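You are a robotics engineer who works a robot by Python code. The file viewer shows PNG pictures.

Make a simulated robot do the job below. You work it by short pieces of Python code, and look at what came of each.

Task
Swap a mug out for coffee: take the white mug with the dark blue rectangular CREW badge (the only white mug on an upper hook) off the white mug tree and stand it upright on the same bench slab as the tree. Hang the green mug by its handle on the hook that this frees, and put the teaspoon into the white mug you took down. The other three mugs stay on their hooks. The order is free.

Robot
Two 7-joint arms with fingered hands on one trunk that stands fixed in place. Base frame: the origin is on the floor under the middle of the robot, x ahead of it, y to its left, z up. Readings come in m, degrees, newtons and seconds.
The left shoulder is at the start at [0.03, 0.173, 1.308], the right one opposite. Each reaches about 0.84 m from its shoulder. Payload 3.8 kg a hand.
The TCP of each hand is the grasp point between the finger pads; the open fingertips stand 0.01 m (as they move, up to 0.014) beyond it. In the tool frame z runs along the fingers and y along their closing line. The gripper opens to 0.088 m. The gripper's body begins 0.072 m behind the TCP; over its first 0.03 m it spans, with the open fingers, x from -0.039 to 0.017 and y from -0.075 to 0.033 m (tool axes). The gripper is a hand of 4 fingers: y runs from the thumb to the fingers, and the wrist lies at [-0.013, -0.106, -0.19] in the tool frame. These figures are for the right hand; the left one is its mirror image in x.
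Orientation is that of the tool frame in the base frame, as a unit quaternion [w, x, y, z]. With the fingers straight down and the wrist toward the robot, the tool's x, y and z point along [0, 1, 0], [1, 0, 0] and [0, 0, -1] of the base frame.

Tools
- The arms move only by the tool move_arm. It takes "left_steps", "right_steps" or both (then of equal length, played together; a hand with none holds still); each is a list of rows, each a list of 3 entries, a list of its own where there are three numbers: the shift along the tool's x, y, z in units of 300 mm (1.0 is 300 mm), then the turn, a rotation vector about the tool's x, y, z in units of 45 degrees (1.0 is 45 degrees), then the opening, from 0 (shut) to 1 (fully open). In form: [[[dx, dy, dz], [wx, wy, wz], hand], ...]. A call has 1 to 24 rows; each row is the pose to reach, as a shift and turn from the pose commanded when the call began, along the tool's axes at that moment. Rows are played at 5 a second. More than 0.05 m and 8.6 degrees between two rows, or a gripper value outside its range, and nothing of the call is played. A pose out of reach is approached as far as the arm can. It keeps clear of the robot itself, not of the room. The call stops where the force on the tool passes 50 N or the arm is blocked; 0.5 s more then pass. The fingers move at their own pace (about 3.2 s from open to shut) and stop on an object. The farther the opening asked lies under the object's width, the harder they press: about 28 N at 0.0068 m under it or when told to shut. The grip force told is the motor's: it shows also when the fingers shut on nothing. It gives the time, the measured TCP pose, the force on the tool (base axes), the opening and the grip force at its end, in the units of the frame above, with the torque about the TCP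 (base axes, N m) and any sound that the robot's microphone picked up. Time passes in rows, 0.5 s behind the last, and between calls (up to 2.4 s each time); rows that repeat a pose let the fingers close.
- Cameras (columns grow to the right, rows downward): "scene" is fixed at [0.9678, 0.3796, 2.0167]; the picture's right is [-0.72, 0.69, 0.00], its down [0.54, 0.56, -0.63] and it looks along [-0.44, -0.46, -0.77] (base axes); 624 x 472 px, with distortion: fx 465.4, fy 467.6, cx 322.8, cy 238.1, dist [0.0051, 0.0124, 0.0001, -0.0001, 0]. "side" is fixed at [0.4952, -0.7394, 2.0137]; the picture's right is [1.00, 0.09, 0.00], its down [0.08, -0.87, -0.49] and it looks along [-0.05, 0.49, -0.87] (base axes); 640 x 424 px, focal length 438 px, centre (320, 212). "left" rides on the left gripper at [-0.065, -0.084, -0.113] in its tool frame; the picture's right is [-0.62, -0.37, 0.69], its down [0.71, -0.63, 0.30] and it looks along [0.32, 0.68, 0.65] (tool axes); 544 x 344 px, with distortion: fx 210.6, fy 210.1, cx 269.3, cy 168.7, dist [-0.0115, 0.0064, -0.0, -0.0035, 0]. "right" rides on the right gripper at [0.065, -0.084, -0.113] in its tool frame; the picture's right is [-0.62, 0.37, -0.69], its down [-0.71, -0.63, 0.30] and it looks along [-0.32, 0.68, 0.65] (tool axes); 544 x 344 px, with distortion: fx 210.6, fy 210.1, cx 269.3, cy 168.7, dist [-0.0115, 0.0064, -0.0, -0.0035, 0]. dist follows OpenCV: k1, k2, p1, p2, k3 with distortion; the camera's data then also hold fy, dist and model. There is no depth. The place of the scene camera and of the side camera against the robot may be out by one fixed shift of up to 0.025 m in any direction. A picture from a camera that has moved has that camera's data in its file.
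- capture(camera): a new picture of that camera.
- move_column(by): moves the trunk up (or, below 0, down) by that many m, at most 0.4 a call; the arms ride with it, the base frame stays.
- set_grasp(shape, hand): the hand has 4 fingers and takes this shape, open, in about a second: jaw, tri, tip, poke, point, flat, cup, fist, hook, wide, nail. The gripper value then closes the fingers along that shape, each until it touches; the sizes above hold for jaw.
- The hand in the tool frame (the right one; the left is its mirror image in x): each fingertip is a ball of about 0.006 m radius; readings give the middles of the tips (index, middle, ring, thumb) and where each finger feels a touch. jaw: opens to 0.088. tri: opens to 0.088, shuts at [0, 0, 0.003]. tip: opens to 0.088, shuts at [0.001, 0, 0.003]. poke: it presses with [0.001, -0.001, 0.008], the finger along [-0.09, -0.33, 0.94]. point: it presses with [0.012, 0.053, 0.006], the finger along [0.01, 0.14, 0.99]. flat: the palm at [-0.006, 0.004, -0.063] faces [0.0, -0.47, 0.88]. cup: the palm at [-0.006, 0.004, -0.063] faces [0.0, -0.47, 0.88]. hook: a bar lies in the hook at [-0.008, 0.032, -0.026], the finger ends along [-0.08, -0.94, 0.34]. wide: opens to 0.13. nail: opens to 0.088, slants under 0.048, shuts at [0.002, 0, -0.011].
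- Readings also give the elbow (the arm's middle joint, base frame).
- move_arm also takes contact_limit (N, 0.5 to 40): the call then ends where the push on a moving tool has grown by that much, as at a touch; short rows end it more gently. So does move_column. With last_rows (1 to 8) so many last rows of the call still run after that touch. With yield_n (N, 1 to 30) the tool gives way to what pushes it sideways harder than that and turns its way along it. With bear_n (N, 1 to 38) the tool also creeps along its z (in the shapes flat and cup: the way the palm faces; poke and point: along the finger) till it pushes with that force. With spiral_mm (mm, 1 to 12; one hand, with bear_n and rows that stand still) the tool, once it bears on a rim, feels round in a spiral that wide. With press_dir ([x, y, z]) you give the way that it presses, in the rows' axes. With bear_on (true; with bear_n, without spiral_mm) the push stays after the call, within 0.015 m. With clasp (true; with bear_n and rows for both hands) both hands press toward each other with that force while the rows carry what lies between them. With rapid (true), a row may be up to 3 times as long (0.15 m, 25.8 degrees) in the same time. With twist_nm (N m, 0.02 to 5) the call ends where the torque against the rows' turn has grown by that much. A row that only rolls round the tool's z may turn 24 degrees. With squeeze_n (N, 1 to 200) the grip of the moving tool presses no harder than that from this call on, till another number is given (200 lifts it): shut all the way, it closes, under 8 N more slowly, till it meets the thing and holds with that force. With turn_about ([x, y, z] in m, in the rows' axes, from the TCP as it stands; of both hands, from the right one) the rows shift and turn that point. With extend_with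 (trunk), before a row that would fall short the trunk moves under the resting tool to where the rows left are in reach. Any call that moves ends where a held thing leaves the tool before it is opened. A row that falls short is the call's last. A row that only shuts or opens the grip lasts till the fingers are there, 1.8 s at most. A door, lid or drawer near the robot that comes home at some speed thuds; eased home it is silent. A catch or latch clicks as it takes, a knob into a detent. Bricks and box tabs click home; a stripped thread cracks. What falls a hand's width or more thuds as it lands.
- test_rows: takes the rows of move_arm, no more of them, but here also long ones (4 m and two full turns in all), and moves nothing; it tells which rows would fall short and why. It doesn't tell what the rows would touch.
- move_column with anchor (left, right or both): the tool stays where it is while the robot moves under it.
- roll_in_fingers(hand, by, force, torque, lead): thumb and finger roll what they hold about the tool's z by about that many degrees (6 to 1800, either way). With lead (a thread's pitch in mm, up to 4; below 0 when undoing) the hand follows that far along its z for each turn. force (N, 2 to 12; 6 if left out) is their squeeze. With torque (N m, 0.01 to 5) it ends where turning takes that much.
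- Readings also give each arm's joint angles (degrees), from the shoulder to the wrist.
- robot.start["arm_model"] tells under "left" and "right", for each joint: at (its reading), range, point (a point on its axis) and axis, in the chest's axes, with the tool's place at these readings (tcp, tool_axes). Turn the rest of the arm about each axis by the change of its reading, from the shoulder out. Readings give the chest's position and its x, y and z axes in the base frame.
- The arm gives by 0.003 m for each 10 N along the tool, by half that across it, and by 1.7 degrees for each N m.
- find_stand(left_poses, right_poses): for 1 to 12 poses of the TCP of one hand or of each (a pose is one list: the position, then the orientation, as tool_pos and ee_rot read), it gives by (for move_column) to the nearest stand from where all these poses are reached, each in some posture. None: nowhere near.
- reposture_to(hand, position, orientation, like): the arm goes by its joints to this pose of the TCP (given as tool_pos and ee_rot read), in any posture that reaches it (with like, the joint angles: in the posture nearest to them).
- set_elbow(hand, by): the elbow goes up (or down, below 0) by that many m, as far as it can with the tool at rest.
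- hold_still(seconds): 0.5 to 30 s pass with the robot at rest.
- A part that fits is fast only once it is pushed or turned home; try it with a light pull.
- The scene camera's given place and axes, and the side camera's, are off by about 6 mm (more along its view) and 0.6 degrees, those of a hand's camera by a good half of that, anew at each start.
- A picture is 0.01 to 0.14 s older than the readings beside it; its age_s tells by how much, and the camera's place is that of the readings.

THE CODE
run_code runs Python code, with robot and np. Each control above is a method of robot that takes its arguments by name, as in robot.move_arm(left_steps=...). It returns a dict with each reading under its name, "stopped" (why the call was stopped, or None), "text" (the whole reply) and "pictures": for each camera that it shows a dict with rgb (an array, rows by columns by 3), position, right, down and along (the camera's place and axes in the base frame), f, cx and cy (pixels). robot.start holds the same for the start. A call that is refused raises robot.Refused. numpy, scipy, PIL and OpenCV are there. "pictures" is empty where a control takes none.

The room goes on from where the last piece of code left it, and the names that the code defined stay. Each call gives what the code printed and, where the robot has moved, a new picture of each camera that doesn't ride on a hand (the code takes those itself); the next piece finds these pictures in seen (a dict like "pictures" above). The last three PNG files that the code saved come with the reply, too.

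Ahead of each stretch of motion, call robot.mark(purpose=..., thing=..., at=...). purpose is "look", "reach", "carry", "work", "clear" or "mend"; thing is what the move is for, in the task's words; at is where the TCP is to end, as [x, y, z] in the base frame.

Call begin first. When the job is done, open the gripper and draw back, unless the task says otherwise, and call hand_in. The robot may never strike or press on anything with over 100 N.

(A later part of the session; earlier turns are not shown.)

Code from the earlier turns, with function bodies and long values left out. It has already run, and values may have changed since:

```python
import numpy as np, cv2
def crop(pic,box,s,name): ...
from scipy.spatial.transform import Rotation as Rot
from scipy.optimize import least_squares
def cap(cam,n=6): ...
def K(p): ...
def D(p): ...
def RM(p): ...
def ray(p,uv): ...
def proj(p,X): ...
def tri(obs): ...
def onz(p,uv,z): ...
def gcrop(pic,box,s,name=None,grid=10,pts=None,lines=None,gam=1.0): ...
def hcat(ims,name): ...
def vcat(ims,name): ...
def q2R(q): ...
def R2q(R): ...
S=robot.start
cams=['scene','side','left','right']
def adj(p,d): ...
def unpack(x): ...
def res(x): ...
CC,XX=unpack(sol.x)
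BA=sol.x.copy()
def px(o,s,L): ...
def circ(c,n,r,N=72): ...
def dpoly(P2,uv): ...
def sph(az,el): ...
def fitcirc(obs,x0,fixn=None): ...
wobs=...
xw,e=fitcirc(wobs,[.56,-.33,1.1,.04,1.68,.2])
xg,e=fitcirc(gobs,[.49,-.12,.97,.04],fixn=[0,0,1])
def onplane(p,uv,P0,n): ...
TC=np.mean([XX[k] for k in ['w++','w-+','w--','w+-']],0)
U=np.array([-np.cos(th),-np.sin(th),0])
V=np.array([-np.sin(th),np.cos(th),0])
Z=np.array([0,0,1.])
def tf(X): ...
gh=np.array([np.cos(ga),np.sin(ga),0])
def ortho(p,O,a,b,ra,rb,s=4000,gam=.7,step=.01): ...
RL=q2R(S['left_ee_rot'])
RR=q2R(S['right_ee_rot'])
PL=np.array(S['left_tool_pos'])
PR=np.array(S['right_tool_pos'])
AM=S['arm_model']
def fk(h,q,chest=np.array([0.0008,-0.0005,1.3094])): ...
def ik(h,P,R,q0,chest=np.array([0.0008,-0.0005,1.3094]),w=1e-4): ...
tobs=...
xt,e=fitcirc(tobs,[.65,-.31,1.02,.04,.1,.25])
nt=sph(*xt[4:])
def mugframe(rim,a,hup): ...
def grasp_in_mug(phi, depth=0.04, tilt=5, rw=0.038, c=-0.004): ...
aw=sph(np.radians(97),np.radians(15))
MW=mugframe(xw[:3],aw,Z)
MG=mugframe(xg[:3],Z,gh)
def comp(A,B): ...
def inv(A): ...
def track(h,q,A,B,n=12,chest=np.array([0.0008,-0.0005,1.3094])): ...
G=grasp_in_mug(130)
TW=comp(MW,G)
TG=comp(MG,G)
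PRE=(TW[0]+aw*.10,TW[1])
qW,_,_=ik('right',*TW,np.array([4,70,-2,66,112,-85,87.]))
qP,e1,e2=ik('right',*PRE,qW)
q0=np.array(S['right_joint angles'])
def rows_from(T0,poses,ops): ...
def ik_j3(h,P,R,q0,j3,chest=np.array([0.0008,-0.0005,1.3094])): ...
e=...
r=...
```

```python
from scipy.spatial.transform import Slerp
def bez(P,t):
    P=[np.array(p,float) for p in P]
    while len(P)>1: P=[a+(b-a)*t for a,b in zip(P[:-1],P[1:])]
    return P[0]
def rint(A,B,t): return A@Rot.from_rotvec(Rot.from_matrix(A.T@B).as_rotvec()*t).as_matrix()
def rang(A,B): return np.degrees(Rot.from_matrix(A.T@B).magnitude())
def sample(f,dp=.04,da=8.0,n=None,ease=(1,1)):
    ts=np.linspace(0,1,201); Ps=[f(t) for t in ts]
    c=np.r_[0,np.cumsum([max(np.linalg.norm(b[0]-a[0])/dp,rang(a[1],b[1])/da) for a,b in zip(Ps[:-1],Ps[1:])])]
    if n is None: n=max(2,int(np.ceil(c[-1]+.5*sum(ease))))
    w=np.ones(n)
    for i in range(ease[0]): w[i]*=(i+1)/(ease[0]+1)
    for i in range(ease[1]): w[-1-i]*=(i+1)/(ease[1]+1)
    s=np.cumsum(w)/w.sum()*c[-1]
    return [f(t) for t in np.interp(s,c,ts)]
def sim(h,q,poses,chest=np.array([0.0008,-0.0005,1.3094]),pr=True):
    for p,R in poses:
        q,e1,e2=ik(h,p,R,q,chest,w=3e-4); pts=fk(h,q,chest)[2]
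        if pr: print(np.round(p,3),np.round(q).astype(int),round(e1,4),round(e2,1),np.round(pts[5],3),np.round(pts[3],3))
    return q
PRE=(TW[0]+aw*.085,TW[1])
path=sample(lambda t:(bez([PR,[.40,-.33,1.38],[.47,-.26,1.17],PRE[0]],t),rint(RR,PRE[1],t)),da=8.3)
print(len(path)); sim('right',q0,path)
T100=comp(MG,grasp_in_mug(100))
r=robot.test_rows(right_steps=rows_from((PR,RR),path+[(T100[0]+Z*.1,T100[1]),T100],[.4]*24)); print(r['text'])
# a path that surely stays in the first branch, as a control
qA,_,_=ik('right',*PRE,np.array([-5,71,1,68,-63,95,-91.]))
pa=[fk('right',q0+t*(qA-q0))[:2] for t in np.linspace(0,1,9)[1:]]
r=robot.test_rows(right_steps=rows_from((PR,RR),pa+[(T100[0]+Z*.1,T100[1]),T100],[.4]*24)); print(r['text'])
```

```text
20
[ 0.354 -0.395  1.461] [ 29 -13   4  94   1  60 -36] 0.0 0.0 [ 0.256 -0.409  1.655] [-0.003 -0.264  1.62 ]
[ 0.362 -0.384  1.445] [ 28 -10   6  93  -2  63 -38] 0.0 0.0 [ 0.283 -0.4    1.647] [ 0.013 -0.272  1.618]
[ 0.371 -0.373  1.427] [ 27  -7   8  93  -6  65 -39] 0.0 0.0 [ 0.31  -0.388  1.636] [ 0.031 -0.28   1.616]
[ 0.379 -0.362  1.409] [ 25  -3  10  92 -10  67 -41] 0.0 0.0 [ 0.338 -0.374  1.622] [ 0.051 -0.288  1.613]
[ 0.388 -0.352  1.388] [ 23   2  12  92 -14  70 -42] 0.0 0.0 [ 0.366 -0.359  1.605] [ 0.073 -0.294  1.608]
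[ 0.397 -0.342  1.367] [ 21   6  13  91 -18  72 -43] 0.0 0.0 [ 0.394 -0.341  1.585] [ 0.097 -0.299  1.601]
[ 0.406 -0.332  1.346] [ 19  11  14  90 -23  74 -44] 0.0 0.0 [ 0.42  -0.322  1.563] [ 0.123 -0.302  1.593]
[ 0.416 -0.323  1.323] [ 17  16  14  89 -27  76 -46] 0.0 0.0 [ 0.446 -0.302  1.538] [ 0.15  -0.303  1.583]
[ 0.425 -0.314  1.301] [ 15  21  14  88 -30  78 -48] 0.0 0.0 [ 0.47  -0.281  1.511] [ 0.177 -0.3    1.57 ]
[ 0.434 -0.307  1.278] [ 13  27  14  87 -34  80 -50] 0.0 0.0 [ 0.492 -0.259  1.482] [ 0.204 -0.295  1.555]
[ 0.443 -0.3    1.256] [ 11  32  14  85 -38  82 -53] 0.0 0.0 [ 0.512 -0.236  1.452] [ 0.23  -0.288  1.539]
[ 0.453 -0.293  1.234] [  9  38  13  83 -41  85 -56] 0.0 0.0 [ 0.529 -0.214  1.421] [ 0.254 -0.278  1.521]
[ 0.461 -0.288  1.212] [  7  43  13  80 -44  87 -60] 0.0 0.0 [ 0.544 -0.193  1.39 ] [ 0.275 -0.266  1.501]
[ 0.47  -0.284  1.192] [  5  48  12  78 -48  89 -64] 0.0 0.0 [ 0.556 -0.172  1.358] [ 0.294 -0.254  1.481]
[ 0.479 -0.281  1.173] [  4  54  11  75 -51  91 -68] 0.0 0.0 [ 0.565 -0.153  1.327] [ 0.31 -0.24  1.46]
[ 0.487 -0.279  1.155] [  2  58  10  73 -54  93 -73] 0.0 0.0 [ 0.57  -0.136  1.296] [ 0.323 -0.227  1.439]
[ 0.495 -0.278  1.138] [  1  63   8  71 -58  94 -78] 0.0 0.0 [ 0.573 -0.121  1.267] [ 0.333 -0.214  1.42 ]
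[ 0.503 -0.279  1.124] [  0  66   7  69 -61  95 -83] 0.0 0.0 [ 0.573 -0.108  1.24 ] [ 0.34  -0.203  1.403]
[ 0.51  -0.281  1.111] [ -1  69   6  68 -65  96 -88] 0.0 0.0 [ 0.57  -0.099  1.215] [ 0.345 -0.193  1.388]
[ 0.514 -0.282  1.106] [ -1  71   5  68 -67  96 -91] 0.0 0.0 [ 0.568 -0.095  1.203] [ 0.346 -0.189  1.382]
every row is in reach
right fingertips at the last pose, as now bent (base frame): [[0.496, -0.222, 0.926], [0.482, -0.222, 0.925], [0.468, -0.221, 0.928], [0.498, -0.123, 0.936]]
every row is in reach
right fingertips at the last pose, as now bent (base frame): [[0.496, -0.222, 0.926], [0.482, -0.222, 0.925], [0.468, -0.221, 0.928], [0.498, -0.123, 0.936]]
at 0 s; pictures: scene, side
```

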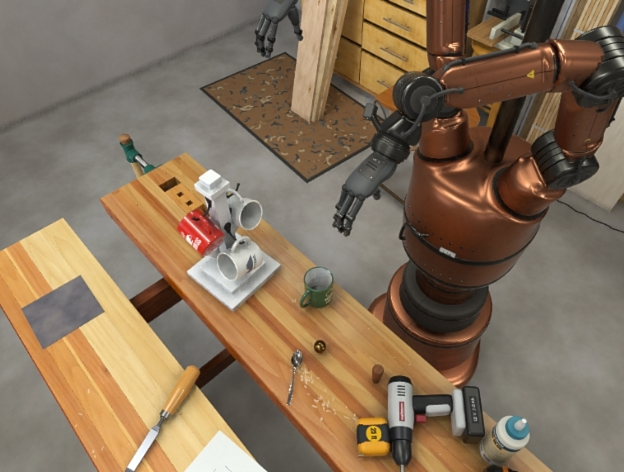

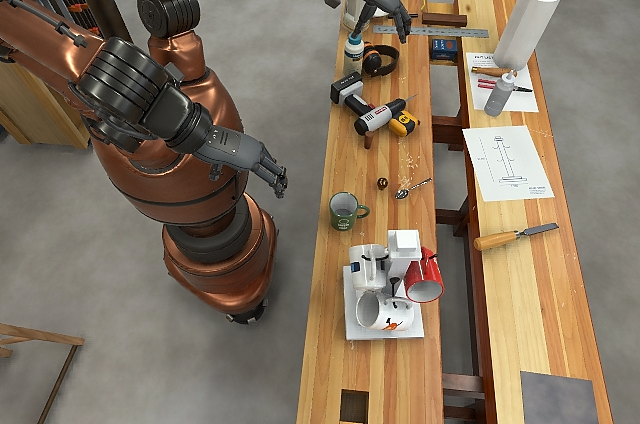

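```python
def hand_pts(h,op=1.0):
    y=.006+.044*op; L=[]
    def seg(a,b,r0,r1,n=6):
        for t in np.linspace(0,1,n): L.append(np.r_[np.array(a)*(1-t)+np.array(b)*t,r0*(1-t)+r1*t])
    seg([0,-y,.002],[.003,-.024,-.078],.006,.012,9)
    for xt_,xk,xm,yk in [(.005,.009,.012,.002),(-.009,-.009,-.009,.012),(-.023,-.029,-.026,.010)]:
        k=[xk,.024+.016*op+yk,-.028-.006*op]; seg([xt_,y,.002],k,.006,.008); seg(k,[xm,.024,-.065],.008,.009)
    for x in [-.024,-.008,.008]: seg([x,.02,-.068],[x,-.04,-.10],.012,.018)
    seg([-.013,-.05,-.115],[-.013,-.106,-.19],.035,.06)
    L.append([.065,-.084,-.113,.02]); L.append([.07,-.095,-.125,.02])
    L=np.array(L)
    if h=='left': L[:,0]*=-1
    return L
def cyl_pts(rim,a,r=.04,H=.09,bottom=True):
    L=[circ(np.array(rim)-np.array(a)*d,a,r,40) for d in np.linspace(0,H,13)]
    if bottom: L+=[circ(np.array(rim)-np.array(a)*H,a,rr,24) for rr in [.01,.02,.03]]
    return np.vstack(L)
def W(u,v,z): return np.array([TC[0],TC[1],0])+U*u+V*v+Z*z
hookuz=np.array([(.02,1.189),(.0232,1.181),(.028,1.1747),(.037,1.168),(.048,1.166),(.058,1.1675),(.066,1.1715),(.0743,1.1823)])
HOOK=np.array([W(u,0,z) for u,z in hookuz])
HANDLE=np.array([(.038,-.012),(.0512,-.0125),(.0625,-.019),(.069,-.029),(.0712,-.041),(.0688,-.054),(.0595,-.0655),(.048,-.0705),(.038,-.073)])
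def handle_pts(M): return M[0]+HANDLE[:,:1]*M[1][:,0]+HANDLE[:,1:]*M[1][:,2]
MT=mugframe(xt[:3],sph(np.radians(6.3),xt[5]),Z)
OBS={'post':np.array([W(u,v,z) for u in(-.02,0,.02) for v in(-.02,0,.02) for z in np.arange(.9,1.262,.008)]+[W(u,v,z) for u in(-.03,0,.03) for v in(-.03,0,.03) for z in(1.225,1.24)]),
'hook':HOOK,'trail':np.vstack([cyl_pts(MT[0],MT[1][:,2]),handle_pts(MT)]),
'low2':np.vstack([cyl_pts(W(.057,-.062,1.025),sph(np.radians(186.3),.4))]),
'white':np.vstack([cyl_pts(MW[0],aw),handle_pts(MW)]),'green':np.vstack([cyl_pts(MG[0],Z),handle_pts(MG)])}
from scipy.spatial import cKDTree
def clear(h,T,op,keys,extra=None):
    L=hand_pts(h,op)
    if extra is not None: L=np.vstack([L,np.c_[extra,np.zeros(len(extra))]])
    X=T[0]+L[:,:3]@T[1].T
    return {k:round(float((cKDTree(OBS[k]).query(X)[0]-L[:,3]).min()),3) for k in keys}
OBS['lhand']=PL+hand_pts('left')[:,:3]@RL.T
for qI in [np.array([0,22,0,118,75,-35,42.]),np.array([-4,30,0,115,90,-55,55.]),np.array([-6,40,0,108,100,-70,70.])]:
    print('---')
    for t in np.linspace(0,1,9):
        p,r,pts=fk('right',q0+t*(qI-q0)); print(round(t,2),np.round(p,3),np.round(pts[5],3),round(rang(RR,r)),round(rang(r,PRE[1])),clear('right',(p,r),1,['post','hook','white','lhand']))
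print(clear('right',TW,.3,['post','hook','trail','low2','white','green','lhand']))
```

```text
---
0.0 [ 0.349 -0.4    1.469] [ 0.244 -0.413  1.659] 0 157 {'post': 0.28, 'hook': 0.313, 'white': 0.327, 'lhand': 0.32}
0.12 [ 0.415 -0.365  1.457] [ 0.281 -0.404  1.625] 17 170 {'post': 0.232, 'hook': 0.28, 'white': 0.292, 'lhand': 0.274}
0.25 [ 0.47  -0.332  1.448] [ 0.315 -0.388  1.589] 34 175 {'post': 0.194, 'hook': 0.256, 'white': 0.266, 'lhand': 0.237}
0.38 [ 0.516 -0.305  1.436] [ 0.344 -0.365  1.554] 52 161 {'post': 0.162, 'hook': 0.234, 'white': 0.244, 'lhand': 0.213}
0.5 [ 0.553 -0.285  1.417] [ 0.368 -0.338  1.519] 69 147 {'post': 0.132, 'hook': 0.205, 'white': 0.22, 'lhand': 0.201}
0.62 [ 0.579 -0.272  1.388] [ 0.386 -0.307  1.484] 86 132 {'post': 0.098, 'hook': 0.171, 'white': 0.188, 'lhand': 0.196}
0.75 [ 0.591 -0.265  1.349] [ 0.398 -0.273  1.45 ] 103 118 {'post': 0.061, 'hook': 0.132, 'white': 0.144, 'lhand': 0.175}
0.88 [ 0.587 -0.261  1.302] [ 0.404 -0.237  1.417] 118 104 {'post': 0.044, 'hook': 0.099, 'white': 0.103, 'lhand': 0.155}
1.0 [ 0.565 -0.261  1.253] [ 0.403 -0.201  1.385] 132 90 {'post': 0.04, 'hook': 0.079, 'white': 0.067, 'lhand': 0.144}
---
0.0 [ 0.349 -0.4    1.469] [ 0.244 -0.413  1.659] 0 157 {'post': 0.28, 'hook': 0.313, 'white': 0.327, 'lhand': 0.32}
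0.12 [ 0.429 -0.363  1.461] [ 0.287 -0.403  1.622] 20 174 {'post': 0.229, 'hook': 0.281, 'white': 0.292, 'lhand': 0.269}
0.25 [ 0.495 -0.33   1.455] [ 0.327 -0.385  1.583] 41 169 {'post': 0.193, 'hook': 0.262, 'white': 0.27, 'lhand': 0.233}
0.38 [ 0.548 -0.308  1.444] [ 0.362 -0.358  1.544] 63 151 {'post': 0.163, 'hook': 0.235, 'white': 0.25, 'lhand': 0.217}
0.5 [ 0.587 -0.296  1.419] [ 0.389 -0.325  1.505] 84 133 {'post': 0.126, 'hook': 0.199, 'white': 0.219, 'lhand': 0.212}
0.62 [ 0.608 -0.29   1.378] [ 0.41  -0.287  1.466] 104 115 {'post': 0.076, 'hook': 0.151, 'white': 0.168, 'lhand': 0.183}
0.75 [ 0.608 -0.289  1.324] [ 0.422 -0.246  1.428] 123 98 {'post': 0.03, 'hook': 0.098, 'white': 0.112, 'lhand': 0.155}
0.88 [ 0.582 -0.288  1.266] [ 0.426 -0.203  1.391] 140 80 {'post': 0.011, 'hook': 0.062, 'white': 0.064, 'lhand': 0.137}
1.0 [ 0.533 -0.286  1.216] [ 0.421 -0.161  1.355] 154 63 {'post': 0.078, 'hook': 0.059, 'white': 0.041, 'lhand': 0.134}
---
0.0 [ 0.349 -0.4    1.469] [ 0.244 -0.413  1.659] 0 157 {'post': 0.28, 'hook': 0.313, 'white': 0.327, 'lhand': 0.32}
0.12 [ 0.441 -0.364  1.464] [ 0.295 -0.405  1.62 ] 23 177 {'post': 0.226, 'hook': 0.281, 'white': 0.292, 'lhand': 0.266}
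0.25 [ 0.518 -0.334  1.461] [ 0.341 -0.385  1.578] 48 163 {'post': 0.192, 'hook': 0.262, 'white': 0.273, 'lhand': 0.236}
0.38 [ 0.578 -0.318  1.447] [ 0.382 -0.356  1.535] 73 142 {'post': 0.162, 'hook': 0.233, 'white': 0.251, 'lhand': 0.228}
0.5 [ 0.619 -0.313  1.414] [ 0.415 -0.318  1.491] 97 121 {'post': 0.115, 'hook': 0.189, 'white': 0.209, 'lhand': 0.209}
0.62 [ 0.635 -0.313  1.36 ] [ 0.439 -0.275  1.447] 120 100 {'post': 0.051, 'hook': 0.124, 'white': 0.145, 'lhand': 0.174}
0.75 [ 0.622 -0.312  1.294] [ 0.453 -0.227  1.403] 141 80 {'post': -0.0, 'hook': 0.063, 'white': 0.079, 'lhand': 0.148}
0.88 [ 0.577 -0.307  1.231] [ 0.457 -0.178  1.359] 159 60 {'post': 0.031, 'hook': 0.038, 'white': 0.027, 'lhand': 0.138}
1.0 [ 0.507 -0.296  1.188] [ 0.45  -0.129  1.316] 172 40 {'post': 0.072, 'hook': 0.086, 'white': 0.044, 'lhand': 0.11}
{'post': 0.05, 'hook': 0.068, 'trail': 0.055, 'low2': 0.055, 'white': 0.01, 'green': 0.139, 'lhand': 0.224}
at 0 s; pictures: none, as the robot has not moved
```

```python
from scipy.optimize import minimize
KT=cKDTree(np.vstack([OBS[k] for k in ['post','hook','white']])); KL=cKDTree(OBS['lhand']); HP=hand_pts('right',1)
def cost(qI):
    c=0;prev=None
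    for t in np.linspace(0,1,9):
        p,r,pts=fk('right',q0+t*(qI-q0)); X=p+HP[:,:3]@r.T
        c+=200*max(0,.11-(KT.query(X)[0]-HP[:,3]).min())**2+200*max(0,.11-(KL.query(X)[0]-HP[:,3]).min())**2
        if prev is not None: c+=np.linalg.norm(p-prev[0])+rang(r,prev[1])/250
        prev=(p,r)
    c+=np.linalg.norm(p-PRE[0])+rang(r,PRE[1])/250+np.abs(qI-q0).sum()/3000+np.abs(qI-qP).sum()/3000
    return c
s=minimize(cost,[0,22,0,118,75,-35,42.],bounds=[(-30,40),(-15,80),(-15,25),(60,128),(40,130),(-95,-35),(0,100)])
qI=s.x; print(np.round(qI),s.fun)
for t in np.linspace(0,1,9):
    p,r,pts=fk('right',q0+t*(qI-q0)); print(round(t,2),np.round(p,3),np.round(pts[5],3),round(rang(RR,r)),round(rang(r,PRE[1])),clear('right',(p,r),1,['post','hook','white','lhand']))
TI=(p,r)
path=sample(lambda t:(bez([TI[0],PRE[0]+aw*.05+Z*.02-np.array([.02,0,0]),PRE[0]],t),rint(TI[1],PRE[1],t)))
sim('right',qI,path)
for T in path: print(clear('right',T,.8,['post','hook','white','lhand','green','trail']))
```

```text
[ 16.   3.   1. 128.  40. -35.   0.] 1.51725260389468
0.0 [ 0.349 -0.4    1.469] [ 0.244 -0.413  1.659] 0 157 {'post': 0.28, 'hook': 0.313, 'white': 0.327, 'lhand': 0.32}
0.12 [ 0.394 -0.388  1.454] [ 0.265 -0.406  1.628] 9 166 {'post': 0.244, 'hook': 0.287, 'white': 0.3, 'lhand': 0.29}
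0.25 [ 0.431 -0.376  1.44 ] [ 0.283 -0.397  1.598] 19 175 {'post': 0.215, 'hook': 0.265, 'white': 0.277, 'lhand': 0.264}
0.38 [ 0.463 -0.367  1.426] [ 0.298 -0.384  1.567] 29 175 {'post': 0.189, 'hook': 0.246, 'white': 0.257, 'lhand': 0.243}
0.5 [ 0.487 -0.361  1.41 ] [ 0.31  -0.37   1.537] 39 165 {'post': 0.166, 'hook': 0.228, 'white': 0.238, 'lhand': 0.226}
0.62 [ 0.503 -0.36   1.393] [ 0.318 -0.353  1.507] 49 156 {'post': 0.145, 'hook': 0.207, 'white': 0.218, 'lhand': 0.214}
0.75 [ 0.511 -0.362  1.373] [ 0.322 -0.336  1.478] 58 146 {'post': 0.126, 'hook': 0.186, 'white': 0.197, 'lhand': 0.208}
0.88 [ 0.511 -0.366  1.352] [ 0.323 -0.317  1.451] 68 136 {'post': 0.113, 'hook': 0.166, 'white': 0.177, 'lhand': 0.208}
1.0 [ 0.502 -0.373  1.33 ] [ 0.321 -0.298  1.425] 76 127 {'post': 0.109, 'hook': 0.147, 'white': 0.158, 'lhand': 0.211}
[ 0.501 -0.365  1.318] [ 15   5   2 130  40 -42   5] 0.0 0.0 [ 0.321 -0.281  1.409] [ 0.094 -0.297  1.603]
[ 0.499 -0.349  1.296] [ 13  11   4 134  43 -55  14] 0.0 0.0 [ 0.324 -0.248  1.376] [ 0.125 -0.298  1.594]
[ 0.498 -0.334  1.274] [ 10  18   6 135  46 -67  23] 0.0 0.0 [ 0.33  -0.216  1.347] [ 0.161 -0.294  1.581]
[ 0.497 -0.321  1.254] [  8  25   7 134  51 -77  31] 0.0 0.0 [ 0.339 -0.187  1.319] [ 0.197 -0.286  1.564]
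[ 0.497 -0.31   1.235] [  6  32   8 131  57 -85  39] 0.0 0.0 [ 0.35  -0.16   1.294] [ 0.231 -0.275  1.544]
[ 0.497 -0.3    1.217] [  4  38   9 128  63 -91  47] 0.0 0.0 [ 0.364 -0.136  1.272] [ 0.258 -0.263  1.523]
[ 0.497 -0.291  1.201] [  3  44  10 123  68 -95  54] 0.0 0.0 [ 0.379 -0.115  1.253] [ 0.281 -0.251  1.501]
[ 0.497 -0.284  1.186] [  2  49  11 118  73 -98  60] 0.0 0.0 [ 0.397 -0.098  1.236] [ 0.298 -0.241  1.48 ]
[ 0.498 -0.278  1.172] [   2   54   12  112   78 -100   65] 0.0 0.0 [ 0.416 -0.083  1.222] [ 0.312 -0.232  1.461]
[ 0.499 -0.274  1.159] [   2   58   13  106   82 -102   70] 0.0 0.0 [ 0.436 -0.073  1.211] [ 0.322 -0.225  1.443]
[ 0.501 -0.271  1.147] [   2   61   14  100   86 -103   74] 0.0 0.0 [ 0.457 -0.066  1.203] [ 0.33  -0.22   1.426]
[ 0.502 -0.27   1.137] [   3   64   15   94   89 -104   78] 0.0 0.0 [ 0.478 -0.062  1.197] [ 0.335 -0.216  1.412]
[ 0.504 -0.27   1.128] [   3   67   16   88   93 -104   81] 0.0 0.0 [ 0.499 -0.063  1.194] [ 0.34  -0.215  1.398]
[ 0.507 -0.272  1.12 ] [   4   69   17   82   96 -104   85] 0.0 0.0 [ 0.52  -0.067  1.194] [ 0.343 -0.214  1.387]
[ 0.509 -0.275  1.114] [   5   70   18   77   98 -104   88] 0.0 0.0 [ 0.54  -0.076  1.196] [ 0.345 -0.215  1.377]
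[ 0.512 -0.279  1.108] [   6   72   19   71  101 -104   90] 0.0 0.0 [ 0.559 -0.088  1.2  ] [ 0.347 -0.218  1.368]
[ 0.514 -0.282  1.106] [   6   72   19   68  102 -104   92] 0.0 0.0 [ 0.568 -0.095  1.203] [ 0.347 -0.219  1.364]
{'post': 0.102, 'hook': 0.133, 'white': 0.146, 'lhand': 0.205, 'green': 0.36, 'trail': 0.252}
{'post': 0.093, 'hook': 0.11, 'white': 0.125, 'lhand': 0.198, 'green': 0.333, 'trail': 0.23}
{'post': 0.088, 'hook': 0.091, 'white': 0.106, 'lhand': 0.194, 'green': 0.309, 'trail': 0.211}
{'post': 0.084, 'hook': 0.077, 'white': 0.093, 'lhand': 0.194, 'green': 0.287, 'trail': 0.194}
{'post': 0.084, 'hook': 0.071, 'white': 0.083, 'lhand': 0.187, 'green': 0.267, 'trail': 0.179}
{'post': 0.09, 'hook': 0.072, 'white': 0.068, 'lhand': 0.173, 'green': 0.249, 'trail': 0.166}
{'post': 0.097, 'hook': 0.074, 'white': 0.058, 'lhand': 0.163, 'green': 0.226, 'trail': 0.154}
{'post': 0.107, 'hook': 0.08, 'white': 0.051, 'lhand': 0.156, 'green': 0.206, 'trail': 0.144}
{'post': 0.116, 'hook': 0.088, 'white': 0.049, 'lhand': 0.152, 'green': 0.189, 'trail': 0.134}
{'post': 0.117, 'hook': 0.098, 'white': 0.049, 'lhand': 0.151, 'green': 0.175, 'trail': 0.125}
{'post': 0.115, 'hook': 0.108, 'white': 0.05, 'lhand': 0.151, 'green': 0.16, 'trail': 0.117}
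{'post': 0.11, 'hook': 0.117, 'white': 0.051, 'lhand': 0.152, 'green': 0.146, 'trail': 0.109}
{'post': 0.105, 'hook': 0.118, 'white': 0.052, 'lhand': 0.155, 'green': 0.132, 'trail': 0.101}
{'post': 0.098, 'hook': 0.113, 'white': 0.053, 'lhand': 0.159, 'green': 0.121, 'trail': 0.093}
{'post': 0.091, 'hook': 0.106, 'white': 0.053, 'lhand': 0.162, 'green': 0.112, 'trail': 0.086}
{'post': 0.082, 'hook': 0.098, 'white': 0.051, 'lhand': 0.16, 'green': 0.106, 'trail': 0.08}
{'post': 0.078, 'hook': 0.094, 'white': 0.05, 'lhand': 0.16, 'green': 0.104, 'trail': 0.077}
at 0 s; pictures: none, as the robot has not moved
```

```python
qI=np.array([13,3,1,125,50,-35,8.]); TI=fk('right',qI)[:2]
print(TI[0],min(min(clear('right',fk('right',q0+t*(qI-q0))[:2],1,['post','hook','white','lhand']).values()) for t in np.linspace(0,1,11)))
LAST=S
def show(r,h='right'):
    print('stopped',r['stopped'],'t',r['time_s'])
    for k in r:
        if k.startswith(h) or k in('chest position',) or not(k.startswith(('left','right','chest','trunk')) or k in('stopped','text','time_s','pictures')): print(' ',k,r[k])
def pose(r,h): return np.array(r[h+'_tool_pos']),q2R(r[h+'_ee_rot'])
robot.mark(purpose='reach',thing='white CREW mug',at=TW[0].tolist())
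LAST=robot.reposture_to(hand='right',position=TI[0].tolist(),orientation=R2q(TI[1]),like=qI.tolist()); show(LAST)
```

```text
[ 0.5135142  -0.37119175  1.35219758] 0.113
stopped None t 2.5
  right_tool_pos [0.5143, -0.3713, 1.3517]
  right_ee_rot [-0.006, 0.881, 0.103, 0.461]
  right_force [-0.2, 0.4, 0.5]
  right_torque [0.01, -0.01, 0.03]
  right_grip_width 0.0877
  right_grip_force 0.0
  right_shape jaw
  right_fingertips [[0.0049, 0.0494, 0.0023], [-0.009, 0.0501, 0.003], [-0.023, 0.05, -0.0005], [0.0004, -0.0499, 0.0007]]
  right_joint angles [18.3, 3.1, 6.7, 124.8, 50.6, -35.6, 7.2]
  right_elbow [0.0806, -0.2964, 1.6054]
  chest position [0.0009, -0.0005, 1.3094]
at 2 s; pictures: scene, side
```

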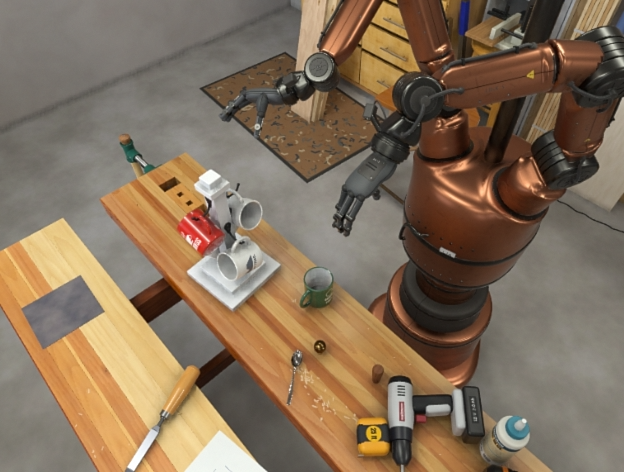

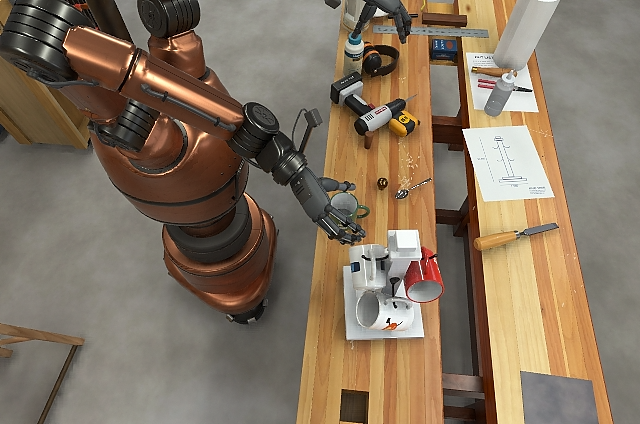

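```python
def hcap(h,n=6):
    p=cap(h,n); i=cams.index(h); q=adj(p,BA[3+6*i:9+6*i]); q['raw']=p
    if i<2: q['position']=q['position']+BA[:3]
    return q
H1=hcap('right')
CMD={'right':pose(LAST,'right'),'left':pose(LAST,'left')}
def go(h,path,ops,test=False,**kw):
    global LAST
    if np.isscalar(ops): ops=[ops]*len(path)
    rows=rows_from(CMD[h],path,ops)
    if test:
        r=robot.test_rows(**{h+'_steps':rows}); print(r['text']); return r
    r=robot.move_arm(**{h+'_steps':rows},**kw); LAST=r
    m=pose(r,h); CMD[h]=path[-1] if r['stopped'] is None else m
    show(r,h); print('  err',np.round(m[0]-path[-1][0],4),round(rang(m[1],path[-1][1]),2)); return r
A=CMD['right']
path=sample(lambda t:(bez([A[0],PRE[0]+aw*.05+Z*.02-np.array([.025,0,0]),PRE[0]],t),rint(A[1],PRE[1],t)))
print(len(path),min(min(clear('right',T,.9,['post','hook','white','lhand']).values()) for T in path))
r=go('right',path,.4,test=True)
if 'every row is in reach' in r['text']:
    go('right',path,np.linspace(1,.35,len(path)+1)[1:])
    H2=hcap('right')
    Ls=[circ(MW[0],aw,.039),handle_pts(MW),HOOK]
    vcat([gcrop(H1,(0,0,544,344),2,lines=Ls,grid=50,gam=.8),gcrop(H2,(0,0,544,344),2,lines=Ls,grid=50,gam=.8)],'a.png')
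```

```text
16 0.05
every row is in reach
right fingertips at the last pose, as now bent (base frame): [[0.472, -0.285, 1.079], [0.48, -0.282, 1.068], [0.488, -0.275, 1.058], [0.551, -0.282, 1.139]]
stopped None t 6.3
  right_tool_pos [0.5121, -0.2816, 1.1072]
  right_ee_rot [-0.206, -0.391, 0.671, -0.595]
  right_force [-0.3, 0.6, 0.1]
  right_torque [0.0, 0.03, 0.01]
  right_grip_width 0.0306
  right_grip_force 0.0
  right_shape jaw
  right_fingertips [[0.005, 0.0208, 0.0023], [-0.0091, 0.0223, 0.0039], [-0.0233, 0.0211, -0.0001], [0.0, -0.0207, 0.0025]]
  right_joint angles [3.2, 70.7, 13.2, 69.2, 106.7, -100.3, 90.9]
  right_elbow [0.3456, -0.2059, 1.3749]
  right joints allow a turn about the tool's z of [70.0, -270.0]
  chest position [0.0009, -0.0004, 1.3091]
  err [-0.0017  0.0007  0.0011] 0.4
at 6 s; pictures: scene, side, a.png
```

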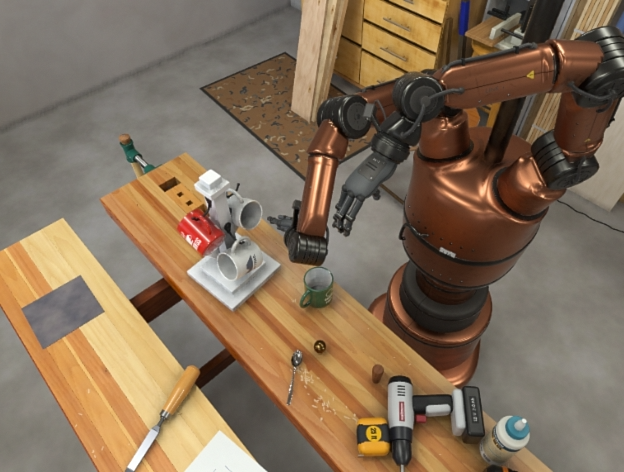

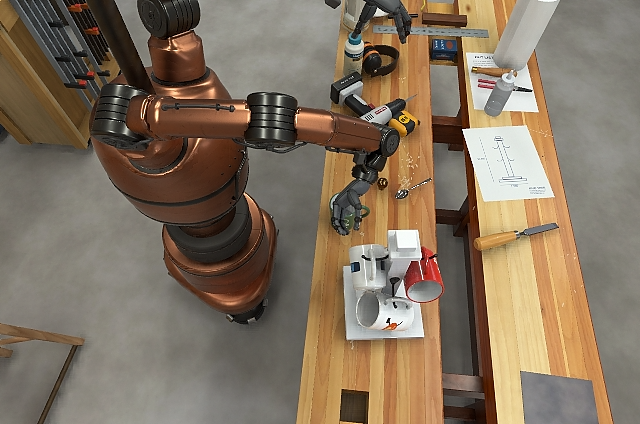

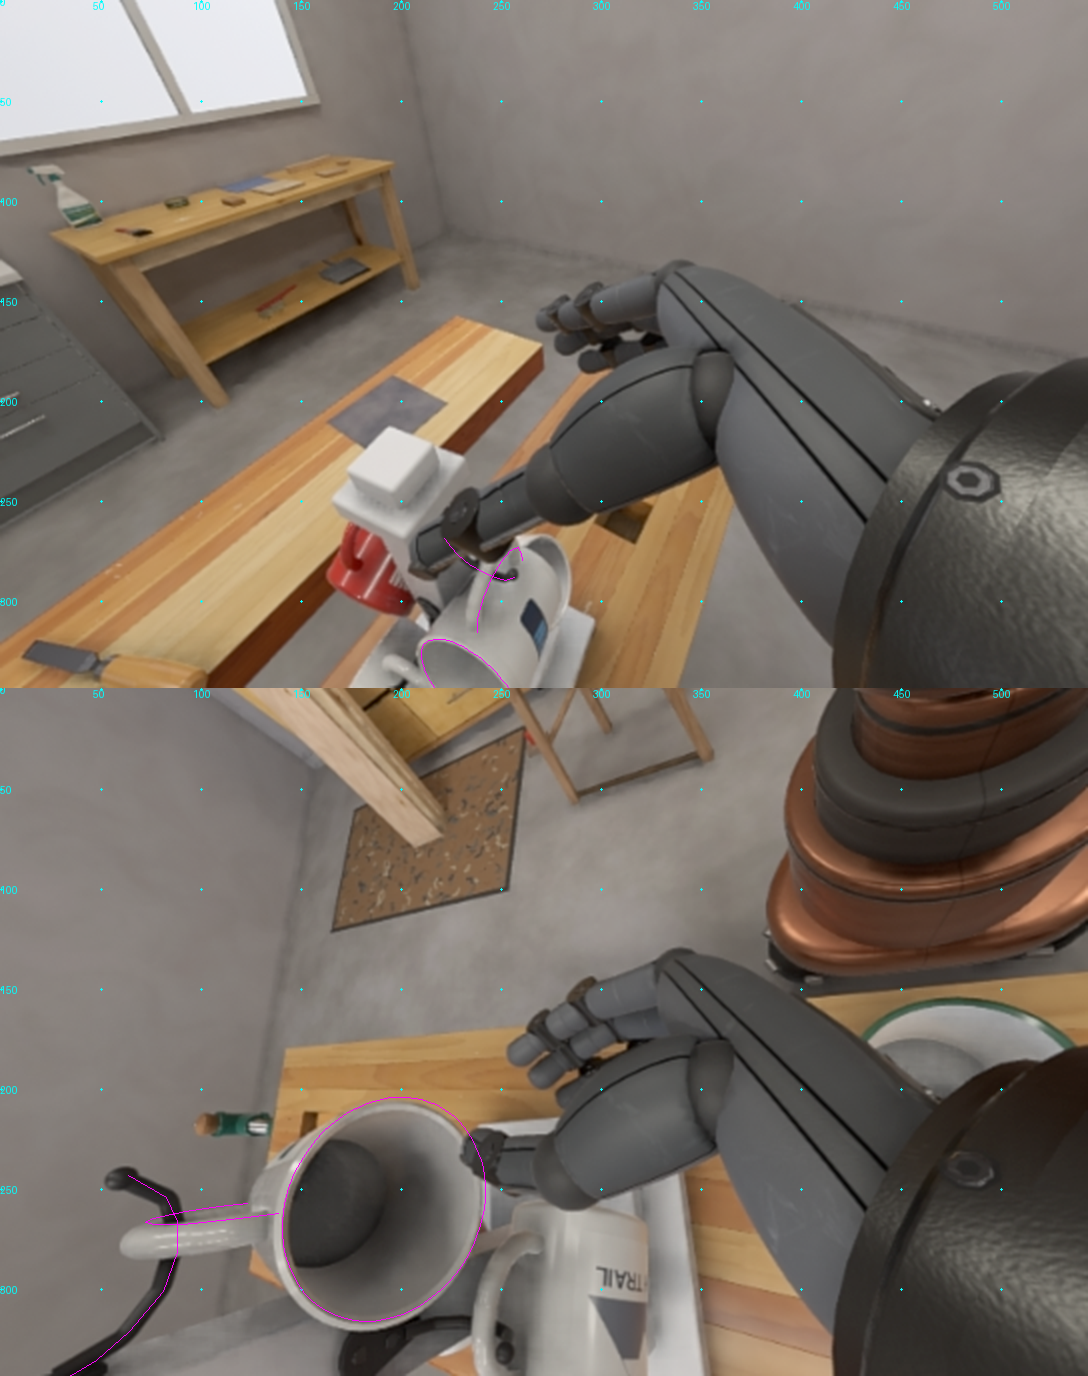

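```python
gcrop(H2,(10,190,270,344),5,'a.png',gam=.8)
hcat([ortho(H2,W(0,0,0),U,-Z,(0,.11),(-1.21,-1.12),s=8000),gcrop(H1,(195,255,295,344),8,gam=.8)],'b.png')
print(tf(H2['position']))
```

```text
[0.0781 0.1893 1.2297]
at 6 s; pictures: a.png, b.png
```

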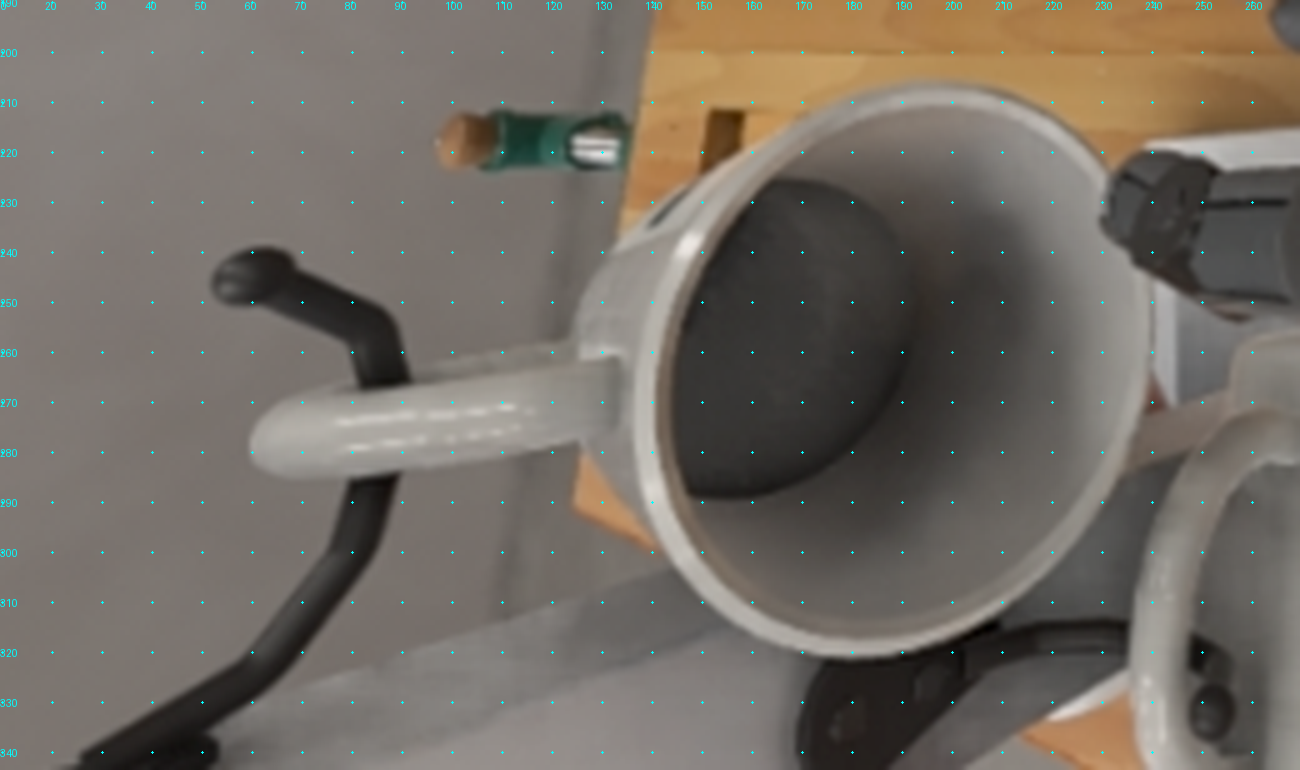

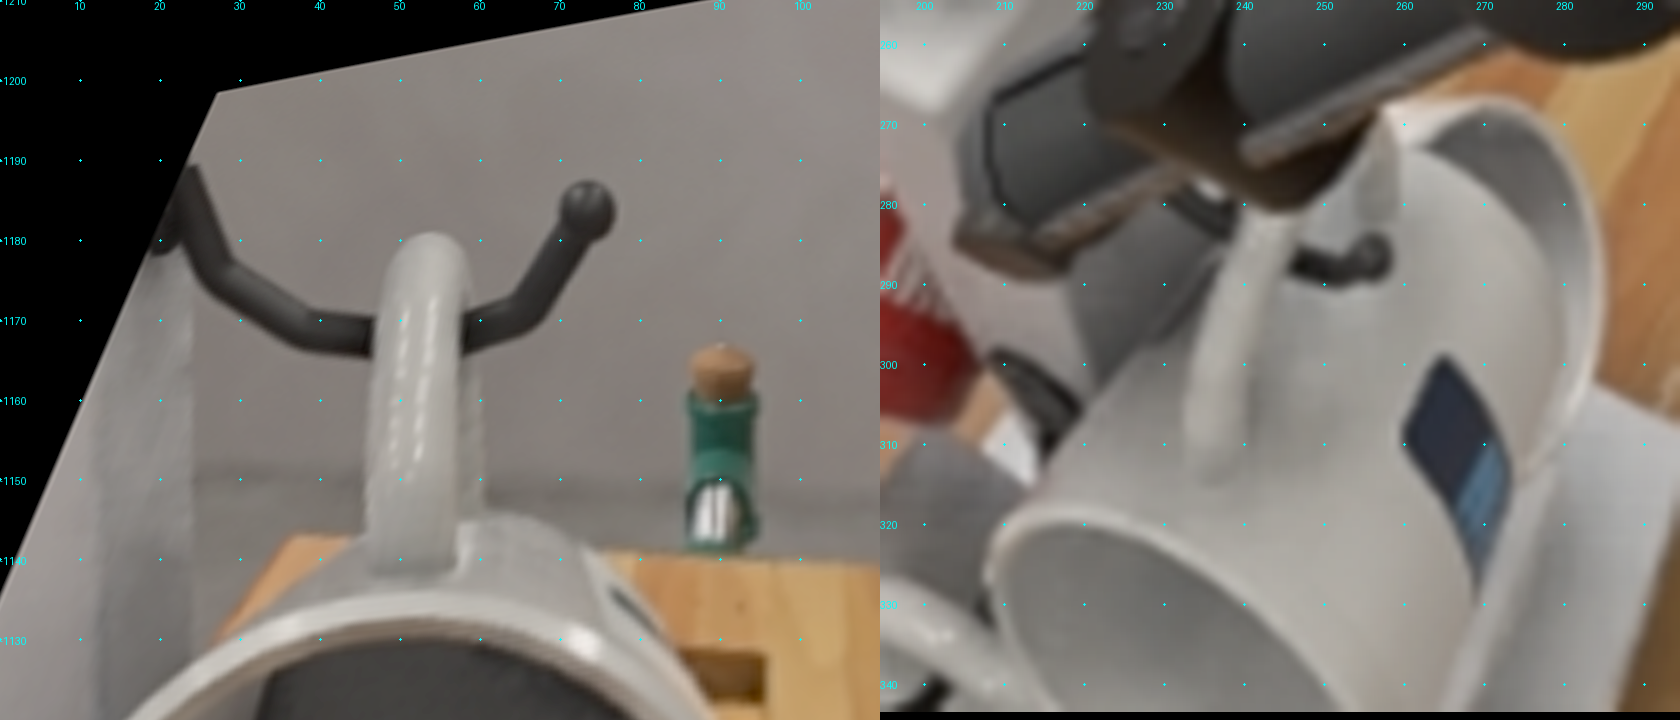

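```python
rimH2=px((10,190),5,[(650,400),(665,300),(690,243),(760,165),(850,110),(940,92),(1030,112),(1090,165),(1145,300),(1135,420),(1080,525),(980,612),(860,647),(760,622),(690,550),(658,470)])
botH2=px((10,190),5,[(800,180),(870,205),(912,280),(900,370),(840,450),(780,487),(720,498)])
xw2,e=fitcirc(wobs+[(H2,rimH2)],xw); print(xw2[:4],tf(xw2[:3]),np.degrees(xw2[4:]),e)
def f(x):
    n=sph(x[4],x[5]); c1=circ(x[:3],n,x[3],144); c2=circ(x[:3]-n*x[7],n,x[6],144)
    return [dpoly(proj(p,c1),np.array(uv)) for p,L in wobs+[(H2,rimH2)] for uv in L]+[dpoly(proj(H2,c2),np.array(uv)) for uv in botH2]+[(x[7]-.083)/.003]
s=least_squares(f,np.r_[xw2,.035,.083],x_scale=[.01]*4+[.2,.2,.01,.01]); print(s.x[:4],tf(s.x[:3]),np.degrees(s.x[4:6]),s.x[6:],np.round(s.fun,1))
hookuz=np.array([(.0225,1.188),(.027,1.176),(.033,1.172),(.039,1.1685),(.046,1.1675),(.052,1.167),(.059,1.1685),(.0655,1.1705),(.0695,1.177),(.0737,1.1833)])
HOOK=np.array([W(u,0,z) for u,z in hookuz]); OBS['hook']=HOOK
aw=sph(*s.x[4:6]); rim=s.x[:3]
MW=mugframe(rim,aw,W(.054,0,1.175)-rim); print(MW[1].T@np.column_stack([U,V,Z]), inv(MW)[0]+inv(MW)[1]@W(.054,0,1.167))
OBS['white']=np.vstack([cyl_pts(MW[0],aw),handle_pts(MW)])
hcat([ortho(CC['right'],MW[0],-MW[1][:,2],-MW[1][:,0],(-.01,.1),(-.09,-.02),s=7000),ortho(CC['scene'],MW[0],-MW[1][:,2],-MW[1][:,0],(-.01,.1),(-.09,-.02),s=7000)],'a.png')
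hcat([ortho(CC['side'],MG[0],-MG[1][:,2],-MG[1][:,0],(-.01,.1),(-.09,-.02),s=7000),ortho(CC['scene'],MG[0],-MG[1][:,2],-MG[1][:,0],(-.01,.1),(-.09,-.02),s=7000)],'b.png')
```

```text
[ 0.55297306 -0.3271977   1.11739829  0.03780783] [0.0575 0.0493 1.1174] [101.11972346  15.34076355] [0.  0.8 1.  0.8 0.8 0.5 0.6 0.2 0.2 0.4 0.4 0.7 0.2 0.8 0.8 1.1 1.1 0.8
 0.4 0.4 0.6 0.3 0.1 0.8 0.4 0.4 0.7 0.4 0.5 0.2 0.2 0.8 0.8 0.2 0.4 0.2
 0.6 0.7 0.4 0.7]
[ 0.55311236 -0.32720317  1.11731057  0.03787158] [0.0574 0.0493 1.1173] [98.76633589 15.30325416] [0.03031375 0.08380238] [0.1 0.6 0.6 0.5 0.8 0.5 0.4 0.3 0.5 0.4 0.1 1.  0.3 1.2 1.4 1.5 0.8 0.8
 0.8 0.9 0.1 0.1 0.2 0.4 0.4 0.6 1.  0.1 0.4 0.4 0.3 1.3 0.9 0.1 0.2 0.3
 0.7 0.5 0.7 0.9 0.1 0.7 0.2 0.4 0.6 0.1 0.1 0.3]
[[-0.02982878 -0.26284258  0.96437753]
 [-0.99869287  0.04790064 -0.01783478]
 [ 0.04150657  0.96364895  0.26392783]] [ 0.06098149  0.00014268 -0.03454429]
at 6 s; pictures: a.png, b.png
```

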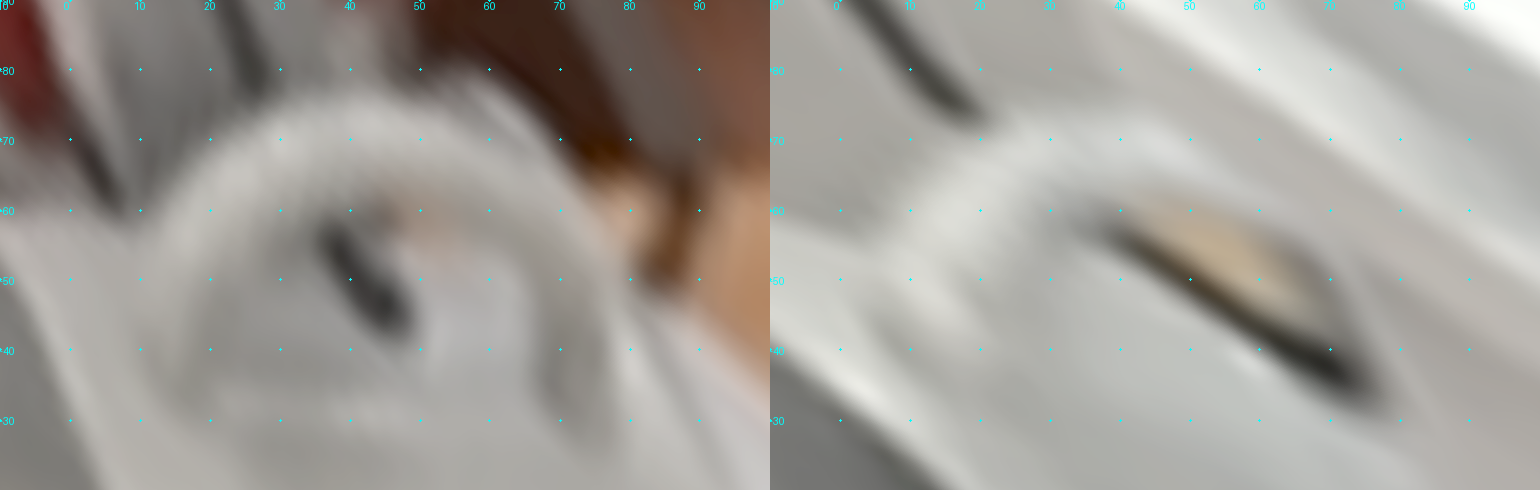

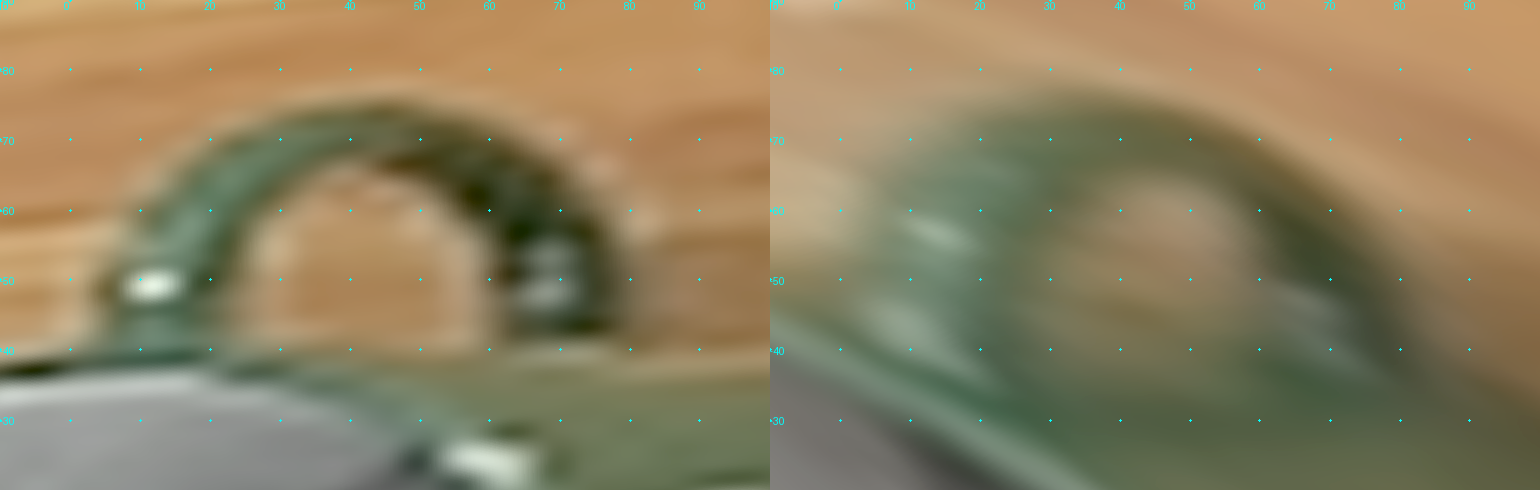

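```python
G=grasp_in_mug(130,depth=.038,tilt=7,rw=.0355); TW=comp(MW,G)
A=CMD['right']
path=sample(lambda t:(bez([A[0],TW[0]+aw*.055,TW[0]],t),rint(A[1],TW[1],min(1,t*2.5))),dp=.013,da=4,ease=(1,2))
print(len(path),[clear('right',T,.35,['white'])['white'] for T in path])
r=go('right',path,.35)
H3=hcap('right')
gcrop(H3,(0,100,400,344),3,'a.png',lines=[circ(MW[0],aw,.038),handle_pts(MW),HOOK],grid=50,gam=.8)
```

```text
8 [0.035, 0.023, 0.015, 0.012, 0.012, 0.012, 0.012, 0.012]
stopped None t 8.5
  right_tool_pos [0.5279, -0.3617, 1.0889]
  right_ee_rot [-0.192, -0.41, 0.653, -0.606]
  right_force [-0.2, 0.4, -0.5]
  right_torque [0.0, -0.01, 0.02]
  right_grip_width 0.0306
  right_grip_force 0.0
  right_shape jaw
  right_fingertips [[0.005, 0.0208, 0.0023], [-0.0091, 0.0223, 0.0039], [-0.0233, 0.0211, -0.0001], [0.0, -0.0207, 0.0025]]
  right_joint angles [9.3, 70.2, 9.3, 68.1, 100.2, -93.0, 84.0]
  right_elbow [0.3416, -0.2406, 1.3659]
  right joints allow a turn about the tool's z of [140.0, -360.0]
  chest position [0.0009, -0.0005, 1.3091]
  err [0.0001 0.0013 0.0004] 0.28
at 8 s; pictures: scene, side, a.png
```

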